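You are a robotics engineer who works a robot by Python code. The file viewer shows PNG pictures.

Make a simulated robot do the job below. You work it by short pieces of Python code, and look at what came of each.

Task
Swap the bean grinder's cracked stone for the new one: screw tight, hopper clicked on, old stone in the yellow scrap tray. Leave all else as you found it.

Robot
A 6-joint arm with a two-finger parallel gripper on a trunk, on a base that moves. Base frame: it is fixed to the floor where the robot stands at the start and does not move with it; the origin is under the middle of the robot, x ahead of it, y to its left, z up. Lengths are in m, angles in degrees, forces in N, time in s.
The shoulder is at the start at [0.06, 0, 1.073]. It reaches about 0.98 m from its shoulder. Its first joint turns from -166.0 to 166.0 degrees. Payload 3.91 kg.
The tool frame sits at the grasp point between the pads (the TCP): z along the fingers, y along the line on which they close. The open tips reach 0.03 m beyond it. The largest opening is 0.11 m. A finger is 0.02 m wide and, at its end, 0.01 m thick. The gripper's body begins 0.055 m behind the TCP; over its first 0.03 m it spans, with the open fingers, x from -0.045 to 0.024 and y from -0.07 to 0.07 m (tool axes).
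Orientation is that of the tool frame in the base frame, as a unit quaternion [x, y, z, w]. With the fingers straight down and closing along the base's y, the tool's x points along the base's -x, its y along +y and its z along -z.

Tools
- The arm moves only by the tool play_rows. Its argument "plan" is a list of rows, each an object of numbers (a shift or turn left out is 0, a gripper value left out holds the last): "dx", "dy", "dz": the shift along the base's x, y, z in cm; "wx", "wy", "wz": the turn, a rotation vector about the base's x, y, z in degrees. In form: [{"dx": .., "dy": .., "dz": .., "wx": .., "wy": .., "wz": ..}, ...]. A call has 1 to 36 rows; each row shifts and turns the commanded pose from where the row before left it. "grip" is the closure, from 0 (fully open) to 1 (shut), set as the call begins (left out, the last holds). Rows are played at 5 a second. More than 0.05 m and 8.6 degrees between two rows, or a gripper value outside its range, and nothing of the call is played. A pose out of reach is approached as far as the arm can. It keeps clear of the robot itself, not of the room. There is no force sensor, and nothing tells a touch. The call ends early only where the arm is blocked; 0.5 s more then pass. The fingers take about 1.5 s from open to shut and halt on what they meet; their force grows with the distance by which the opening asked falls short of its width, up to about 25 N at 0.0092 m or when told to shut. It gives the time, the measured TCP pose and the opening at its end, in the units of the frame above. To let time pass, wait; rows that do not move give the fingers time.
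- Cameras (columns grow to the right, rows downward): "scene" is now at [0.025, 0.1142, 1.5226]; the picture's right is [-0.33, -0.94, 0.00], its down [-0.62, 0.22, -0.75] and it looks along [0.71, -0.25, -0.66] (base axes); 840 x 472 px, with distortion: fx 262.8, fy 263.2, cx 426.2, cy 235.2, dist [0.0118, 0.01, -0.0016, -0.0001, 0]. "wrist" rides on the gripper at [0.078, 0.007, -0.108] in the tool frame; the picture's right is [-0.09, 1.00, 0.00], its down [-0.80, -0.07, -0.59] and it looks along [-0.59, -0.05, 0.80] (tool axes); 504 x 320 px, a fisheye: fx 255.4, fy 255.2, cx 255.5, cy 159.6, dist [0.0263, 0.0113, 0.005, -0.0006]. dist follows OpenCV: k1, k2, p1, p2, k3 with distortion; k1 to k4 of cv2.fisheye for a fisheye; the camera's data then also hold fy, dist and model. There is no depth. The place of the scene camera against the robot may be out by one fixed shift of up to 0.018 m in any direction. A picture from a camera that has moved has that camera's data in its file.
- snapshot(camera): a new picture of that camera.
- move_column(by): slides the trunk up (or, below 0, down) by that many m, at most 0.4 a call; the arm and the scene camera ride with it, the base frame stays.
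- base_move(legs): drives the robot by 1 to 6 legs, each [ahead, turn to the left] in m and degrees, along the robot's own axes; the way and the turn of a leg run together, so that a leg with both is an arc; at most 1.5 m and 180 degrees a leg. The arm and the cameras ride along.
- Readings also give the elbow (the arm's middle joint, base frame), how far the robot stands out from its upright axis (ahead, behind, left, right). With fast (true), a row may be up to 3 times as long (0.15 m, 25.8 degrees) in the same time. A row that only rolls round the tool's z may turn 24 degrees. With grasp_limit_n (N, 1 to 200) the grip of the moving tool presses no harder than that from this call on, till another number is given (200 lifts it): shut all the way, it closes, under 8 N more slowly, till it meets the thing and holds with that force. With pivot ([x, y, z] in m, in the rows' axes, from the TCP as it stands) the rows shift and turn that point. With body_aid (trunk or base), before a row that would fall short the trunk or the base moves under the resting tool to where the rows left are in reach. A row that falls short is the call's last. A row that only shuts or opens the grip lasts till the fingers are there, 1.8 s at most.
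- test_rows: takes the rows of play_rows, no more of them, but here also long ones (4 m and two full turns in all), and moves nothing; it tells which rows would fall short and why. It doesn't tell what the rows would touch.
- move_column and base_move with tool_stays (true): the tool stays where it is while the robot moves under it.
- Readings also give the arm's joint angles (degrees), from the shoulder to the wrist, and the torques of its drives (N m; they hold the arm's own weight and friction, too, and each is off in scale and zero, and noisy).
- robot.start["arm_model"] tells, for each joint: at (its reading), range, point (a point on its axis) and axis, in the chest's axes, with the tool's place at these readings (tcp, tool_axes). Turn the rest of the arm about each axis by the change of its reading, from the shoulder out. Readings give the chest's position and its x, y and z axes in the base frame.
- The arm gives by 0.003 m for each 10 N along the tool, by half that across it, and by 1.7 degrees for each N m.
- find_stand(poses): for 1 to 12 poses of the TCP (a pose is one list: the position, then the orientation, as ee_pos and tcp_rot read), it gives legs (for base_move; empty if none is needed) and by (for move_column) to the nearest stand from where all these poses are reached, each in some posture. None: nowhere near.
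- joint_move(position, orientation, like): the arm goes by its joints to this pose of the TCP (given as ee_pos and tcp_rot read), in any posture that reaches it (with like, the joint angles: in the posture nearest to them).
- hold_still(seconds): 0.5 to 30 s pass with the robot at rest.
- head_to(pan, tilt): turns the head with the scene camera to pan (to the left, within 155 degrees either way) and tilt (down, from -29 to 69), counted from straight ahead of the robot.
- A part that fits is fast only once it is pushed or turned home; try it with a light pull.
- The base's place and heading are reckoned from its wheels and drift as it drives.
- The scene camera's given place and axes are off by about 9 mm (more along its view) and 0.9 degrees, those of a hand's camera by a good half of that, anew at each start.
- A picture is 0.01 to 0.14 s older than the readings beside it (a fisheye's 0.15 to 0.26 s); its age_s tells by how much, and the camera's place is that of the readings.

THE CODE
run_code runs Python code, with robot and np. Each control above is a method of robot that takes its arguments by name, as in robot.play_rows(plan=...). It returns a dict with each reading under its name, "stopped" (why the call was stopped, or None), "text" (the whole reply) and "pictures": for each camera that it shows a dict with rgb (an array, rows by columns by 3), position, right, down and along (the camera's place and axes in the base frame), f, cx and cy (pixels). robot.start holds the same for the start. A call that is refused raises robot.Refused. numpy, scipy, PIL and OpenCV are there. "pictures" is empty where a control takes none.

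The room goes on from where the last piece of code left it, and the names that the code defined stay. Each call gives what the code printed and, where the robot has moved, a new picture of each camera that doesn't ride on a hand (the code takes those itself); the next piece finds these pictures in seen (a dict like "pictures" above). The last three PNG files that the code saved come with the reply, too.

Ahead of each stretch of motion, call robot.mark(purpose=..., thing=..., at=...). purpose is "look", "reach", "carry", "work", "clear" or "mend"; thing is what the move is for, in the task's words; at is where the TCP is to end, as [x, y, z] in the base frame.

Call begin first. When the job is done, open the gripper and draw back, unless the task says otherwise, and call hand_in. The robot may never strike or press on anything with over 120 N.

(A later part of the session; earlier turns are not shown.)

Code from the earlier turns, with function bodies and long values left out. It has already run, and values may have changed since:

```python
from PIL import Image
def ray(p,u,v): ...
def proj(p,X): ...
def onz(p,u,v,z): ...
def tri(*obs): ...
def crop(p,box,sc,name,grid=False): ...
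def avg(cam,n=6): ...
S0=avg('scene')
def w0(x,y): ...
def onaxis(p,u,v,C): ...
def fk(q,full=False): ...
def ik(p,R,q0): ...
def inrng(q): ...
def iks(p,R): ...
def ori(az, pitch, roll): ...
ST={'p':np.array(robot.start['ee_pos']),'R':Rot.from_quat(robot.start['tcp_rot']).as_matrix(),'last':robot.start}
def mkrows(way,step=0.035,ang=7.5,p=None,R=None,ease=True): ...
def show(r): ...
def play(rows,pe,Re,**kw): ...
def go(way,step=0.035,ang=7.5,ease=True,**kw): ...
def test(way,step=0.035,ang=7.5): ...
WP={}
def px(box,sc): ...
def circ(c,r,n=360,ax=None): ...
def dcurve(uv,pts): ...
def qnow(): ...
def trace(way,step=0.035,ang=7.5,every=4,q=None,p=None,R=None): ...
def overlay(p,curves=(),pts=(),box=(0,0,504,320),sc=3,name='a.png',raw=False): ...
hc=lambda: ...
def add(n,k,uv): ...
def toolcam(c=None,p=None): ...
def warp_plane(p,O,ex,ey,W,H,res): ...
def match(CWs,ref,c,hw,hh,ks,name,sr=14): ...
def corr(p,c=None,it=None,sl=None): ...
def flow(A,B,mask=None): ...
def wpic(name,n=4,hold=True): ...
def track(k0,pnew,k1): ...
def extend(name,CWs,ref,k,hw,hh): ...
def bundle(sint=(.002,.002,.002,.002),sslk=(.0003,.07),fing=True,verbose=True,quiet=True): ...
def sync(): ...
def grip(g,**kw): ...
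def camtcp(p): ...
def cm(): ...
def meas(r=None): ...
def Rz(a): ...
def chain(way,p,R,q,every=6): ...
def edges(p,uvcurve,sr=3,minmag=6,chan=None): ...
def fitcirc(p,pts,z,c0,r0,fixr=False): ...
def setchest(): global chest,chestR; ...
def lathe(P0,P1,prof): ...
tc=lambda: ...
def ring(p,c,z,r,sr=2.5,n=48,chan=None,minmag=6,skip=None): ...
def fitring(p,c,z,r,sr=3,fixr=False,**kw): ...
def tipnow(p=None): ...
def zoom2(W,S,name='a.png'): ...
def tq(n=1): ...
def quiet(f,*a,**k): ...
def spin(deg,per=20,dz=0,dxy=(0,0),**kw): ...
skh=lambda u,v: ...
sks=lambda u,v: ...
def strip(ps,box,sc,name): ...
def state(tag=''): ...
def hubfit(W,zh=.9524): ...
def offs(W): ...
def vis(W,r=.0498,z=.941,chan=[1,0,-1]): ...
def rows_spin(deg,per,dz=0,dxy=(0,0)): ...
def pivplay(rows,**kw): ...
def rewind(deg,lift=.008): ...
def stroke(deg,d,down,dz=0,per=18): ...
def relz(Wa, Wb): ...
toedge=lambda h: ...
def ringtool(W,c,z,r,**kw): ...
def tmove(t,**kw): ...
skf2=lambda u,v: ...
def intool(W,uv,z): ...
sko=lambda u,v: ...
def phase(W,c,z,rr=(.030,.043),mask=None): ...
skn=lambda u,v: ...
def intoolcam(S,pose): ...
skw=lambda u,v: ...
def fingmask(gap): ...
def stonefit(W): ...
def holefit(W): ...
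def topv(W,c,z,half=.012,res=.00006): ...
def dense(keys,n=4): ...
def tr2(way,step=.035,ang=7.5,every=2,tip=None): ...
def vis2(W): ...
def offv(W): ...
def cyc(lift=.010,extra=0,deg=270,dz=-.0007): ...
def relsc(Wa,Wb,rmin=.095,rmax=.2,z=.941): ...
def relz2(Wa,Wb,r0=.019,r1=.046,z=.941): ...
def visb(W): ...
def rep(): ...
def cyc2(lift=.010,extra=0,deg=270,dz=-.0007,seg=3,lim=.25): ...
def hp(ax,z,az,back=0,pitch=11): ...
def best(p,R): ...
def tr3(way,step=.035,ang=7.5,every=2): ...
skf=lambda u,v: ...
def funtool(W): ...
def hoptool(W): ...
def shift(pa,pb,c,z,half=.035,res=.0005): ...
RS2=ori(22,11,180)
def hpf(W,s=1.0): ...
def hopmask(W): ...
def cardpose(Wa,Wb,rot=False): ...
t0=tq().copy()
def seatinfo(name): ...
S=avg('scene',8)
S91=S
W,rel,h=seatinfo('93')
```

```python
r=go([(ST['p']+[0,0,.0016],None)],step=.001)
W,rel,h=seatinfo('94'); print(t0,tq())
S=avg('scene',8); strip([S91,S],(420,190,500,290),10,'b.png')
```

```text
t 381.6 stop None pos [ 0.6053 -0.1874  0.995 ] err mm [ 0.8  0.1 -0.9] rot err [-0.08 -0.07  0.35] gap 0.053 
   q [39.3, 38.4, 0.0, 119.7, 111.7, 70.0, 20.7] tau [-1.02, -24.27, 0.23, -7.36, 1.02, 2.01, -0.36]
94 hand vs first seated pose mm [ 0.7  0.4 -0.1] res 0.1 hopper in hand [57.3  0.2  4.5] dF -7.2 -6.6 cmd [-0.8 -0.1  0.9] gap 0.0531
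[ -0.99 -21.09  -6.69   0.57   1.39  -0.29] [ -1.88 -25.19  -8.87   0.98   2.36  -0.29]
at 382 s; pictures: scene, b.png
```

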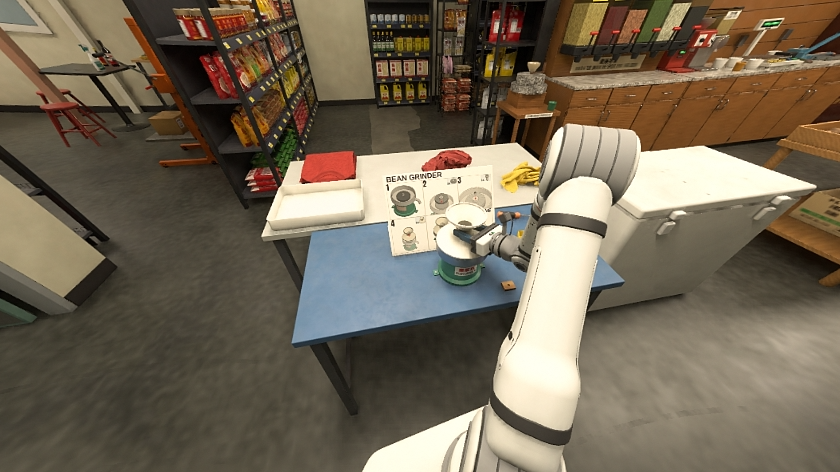

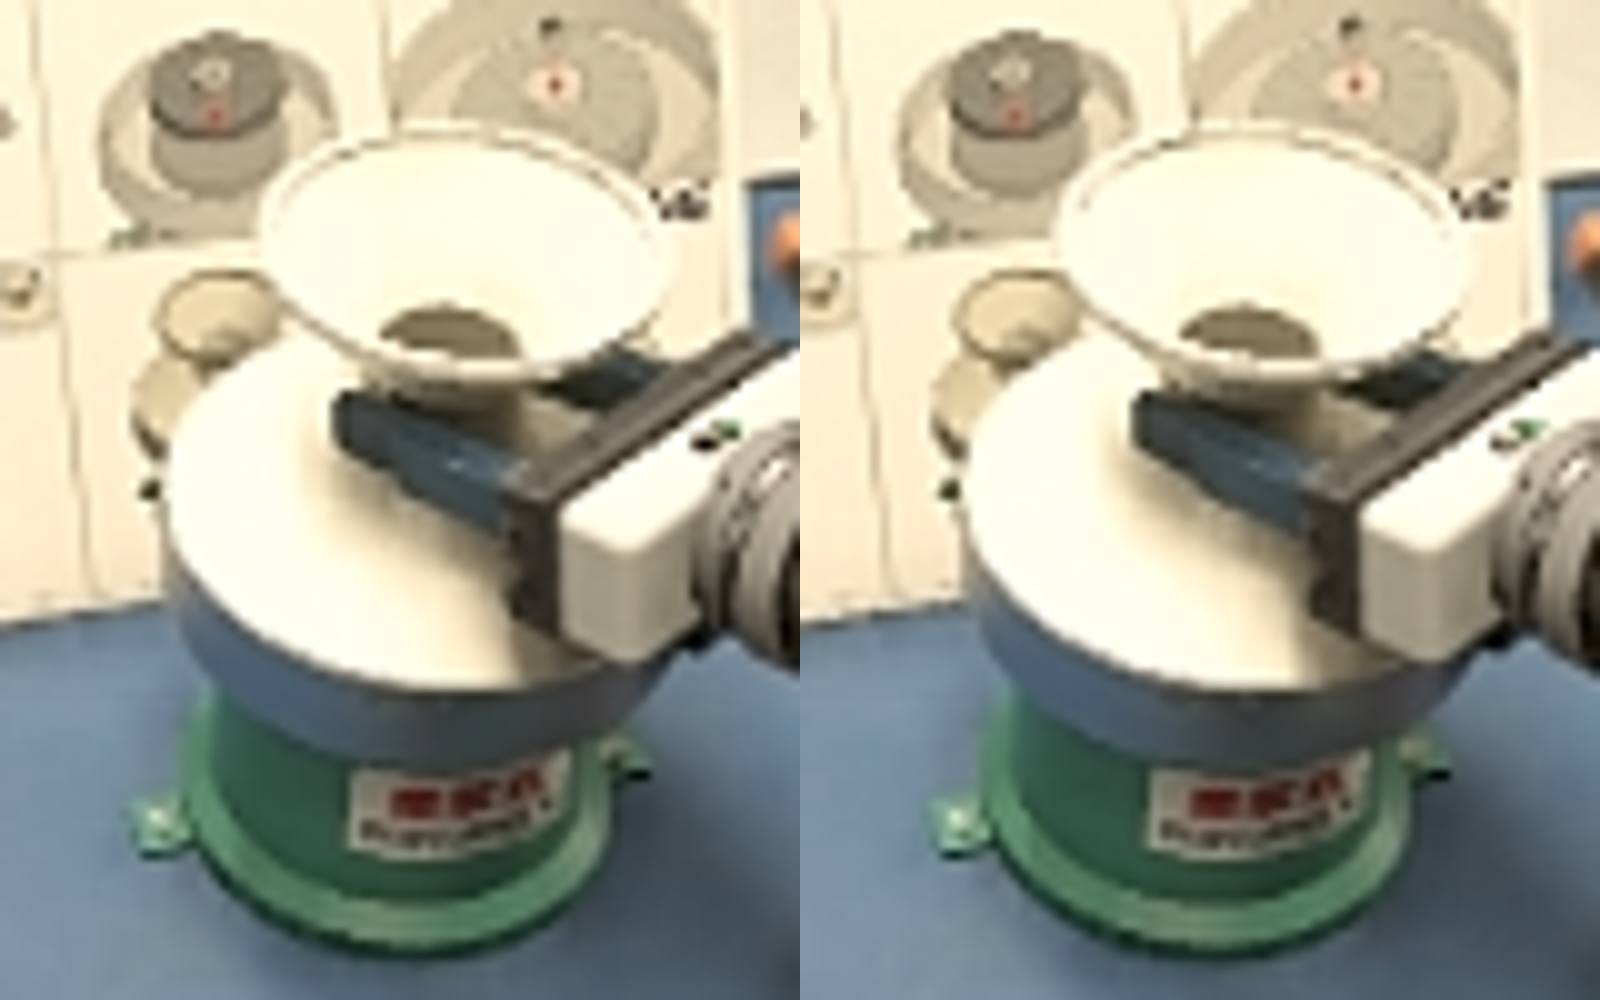

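```python
r=go([(ST['p']+[0,0,-.002],None)],step=.002)
pB=ST['p']-RS2[:,2]*.10; pE=ST['p']-RS2[:,2]*.16+[0,-.01,.03]
robot.mark(purpose="clear",thing="hopper",at=[float(x) for x in pE])
r=grip(.28)
way=[(pB,None,.025),(pE,None)]
rows,_,_=mkrows(way); t=robot.test_rows(plan=rows)['text']; print(t); assert 'every row' in t
r=go(way)
W=wpic('95',6); Image.fromarray(W['rgb']).resize((1008,640),Image.BICUBIC).save('w.png')
S=avg('scene',8); SF=S; strip([S0,S],(420,190,500,290),10,'b.png'); strip([S0,S],(260,140,640,360),2,'a.png')
```

```text
t 382.6 stop None pos [ 0.6051 -0.1882  0.9953] err mm [ 0.6 -0.7  1.4] rot err [-0.04  0.03  0.27] gap 0.0531 
   q [39.3, 38.4, 0.0, 119.6, 111.7, 69.8, 20.8] tau [-1.16, -22.54, 0.05, -8.81, 1.09, 1.45, -0.29]
t 383.4 stop None pos [ 0.6054 -0.187   0.9933] err mm [ 0.9  0.5 -0.6] rot err [-0.03 -0.02  0.02] gap 0.0792 
   q [39.2, 38.5, 0.0, 119.6, 112.2, 69.8, 20.6] tau [-0.74, -20.3, -0.27, -5.83, 0.41, 1.15, -0.34]
every row is in reach
t 385.5 stop None pos [ 0.4606 -0.2569  1.0576] err mm [ 1.7 -0.5  3.2] rot err [-0.1  -0.06  0.01] gap 0.0792 
   q [60.1, 27.1, 0.0, 126.8, 91.3, 77.2, 26.6] tau [-1.1, -17.06, 0.09, -6.06, 0.58, 1.04, -0.3]
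at 386 s; pictures: scene, w.png, b.png, a.png
```

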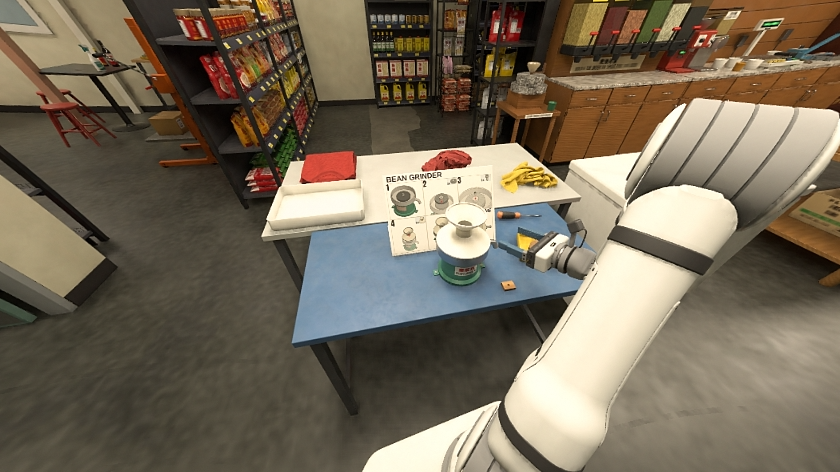

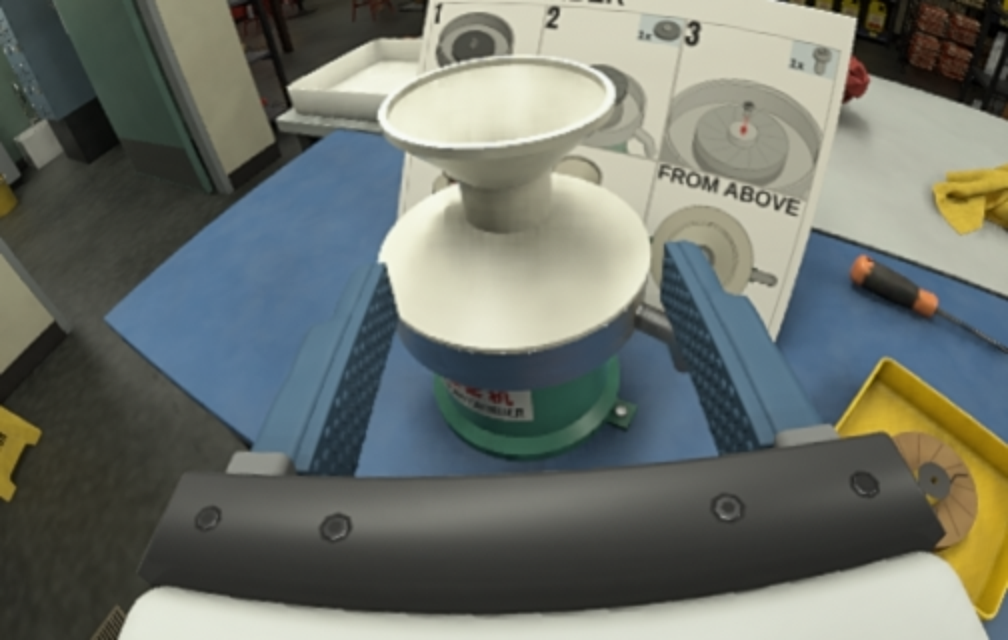

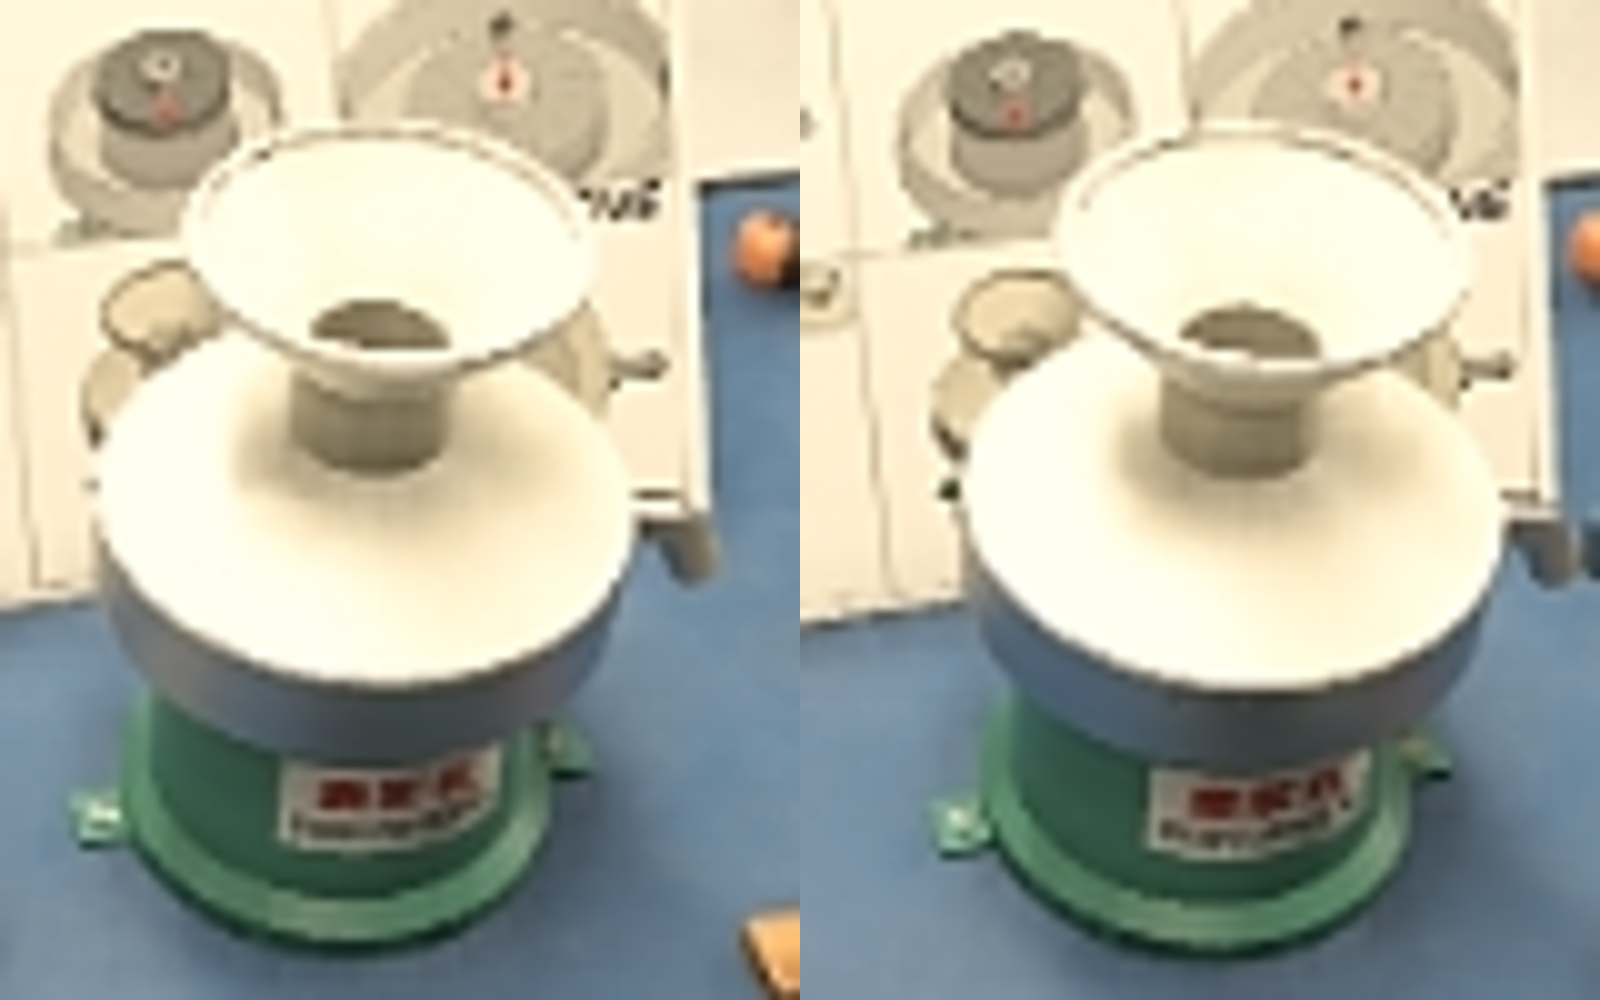

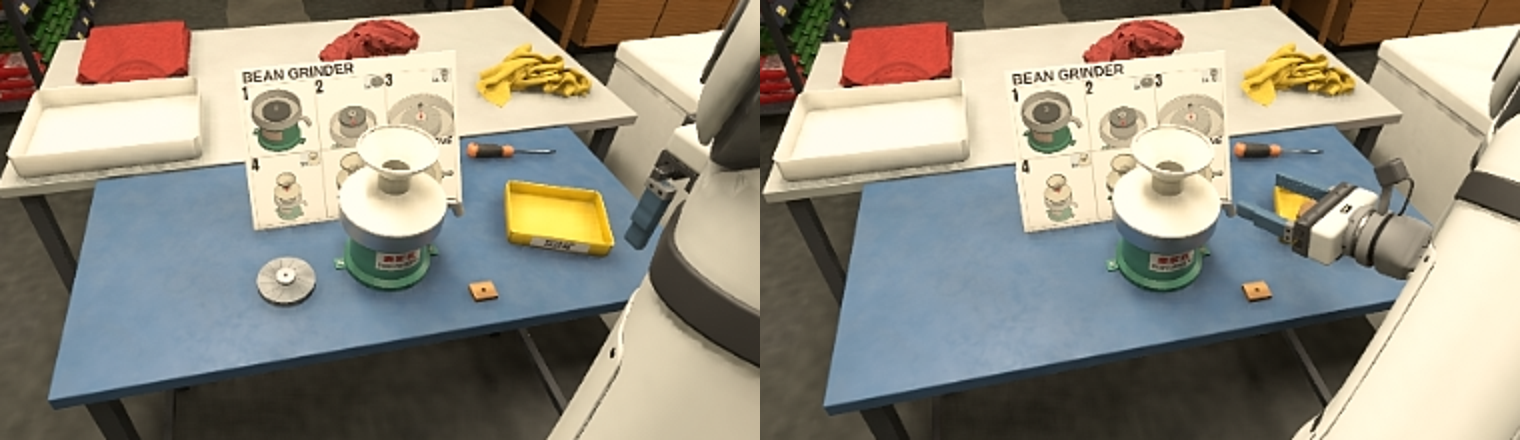

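Request:
hand_in()

```text
Handed in.
```

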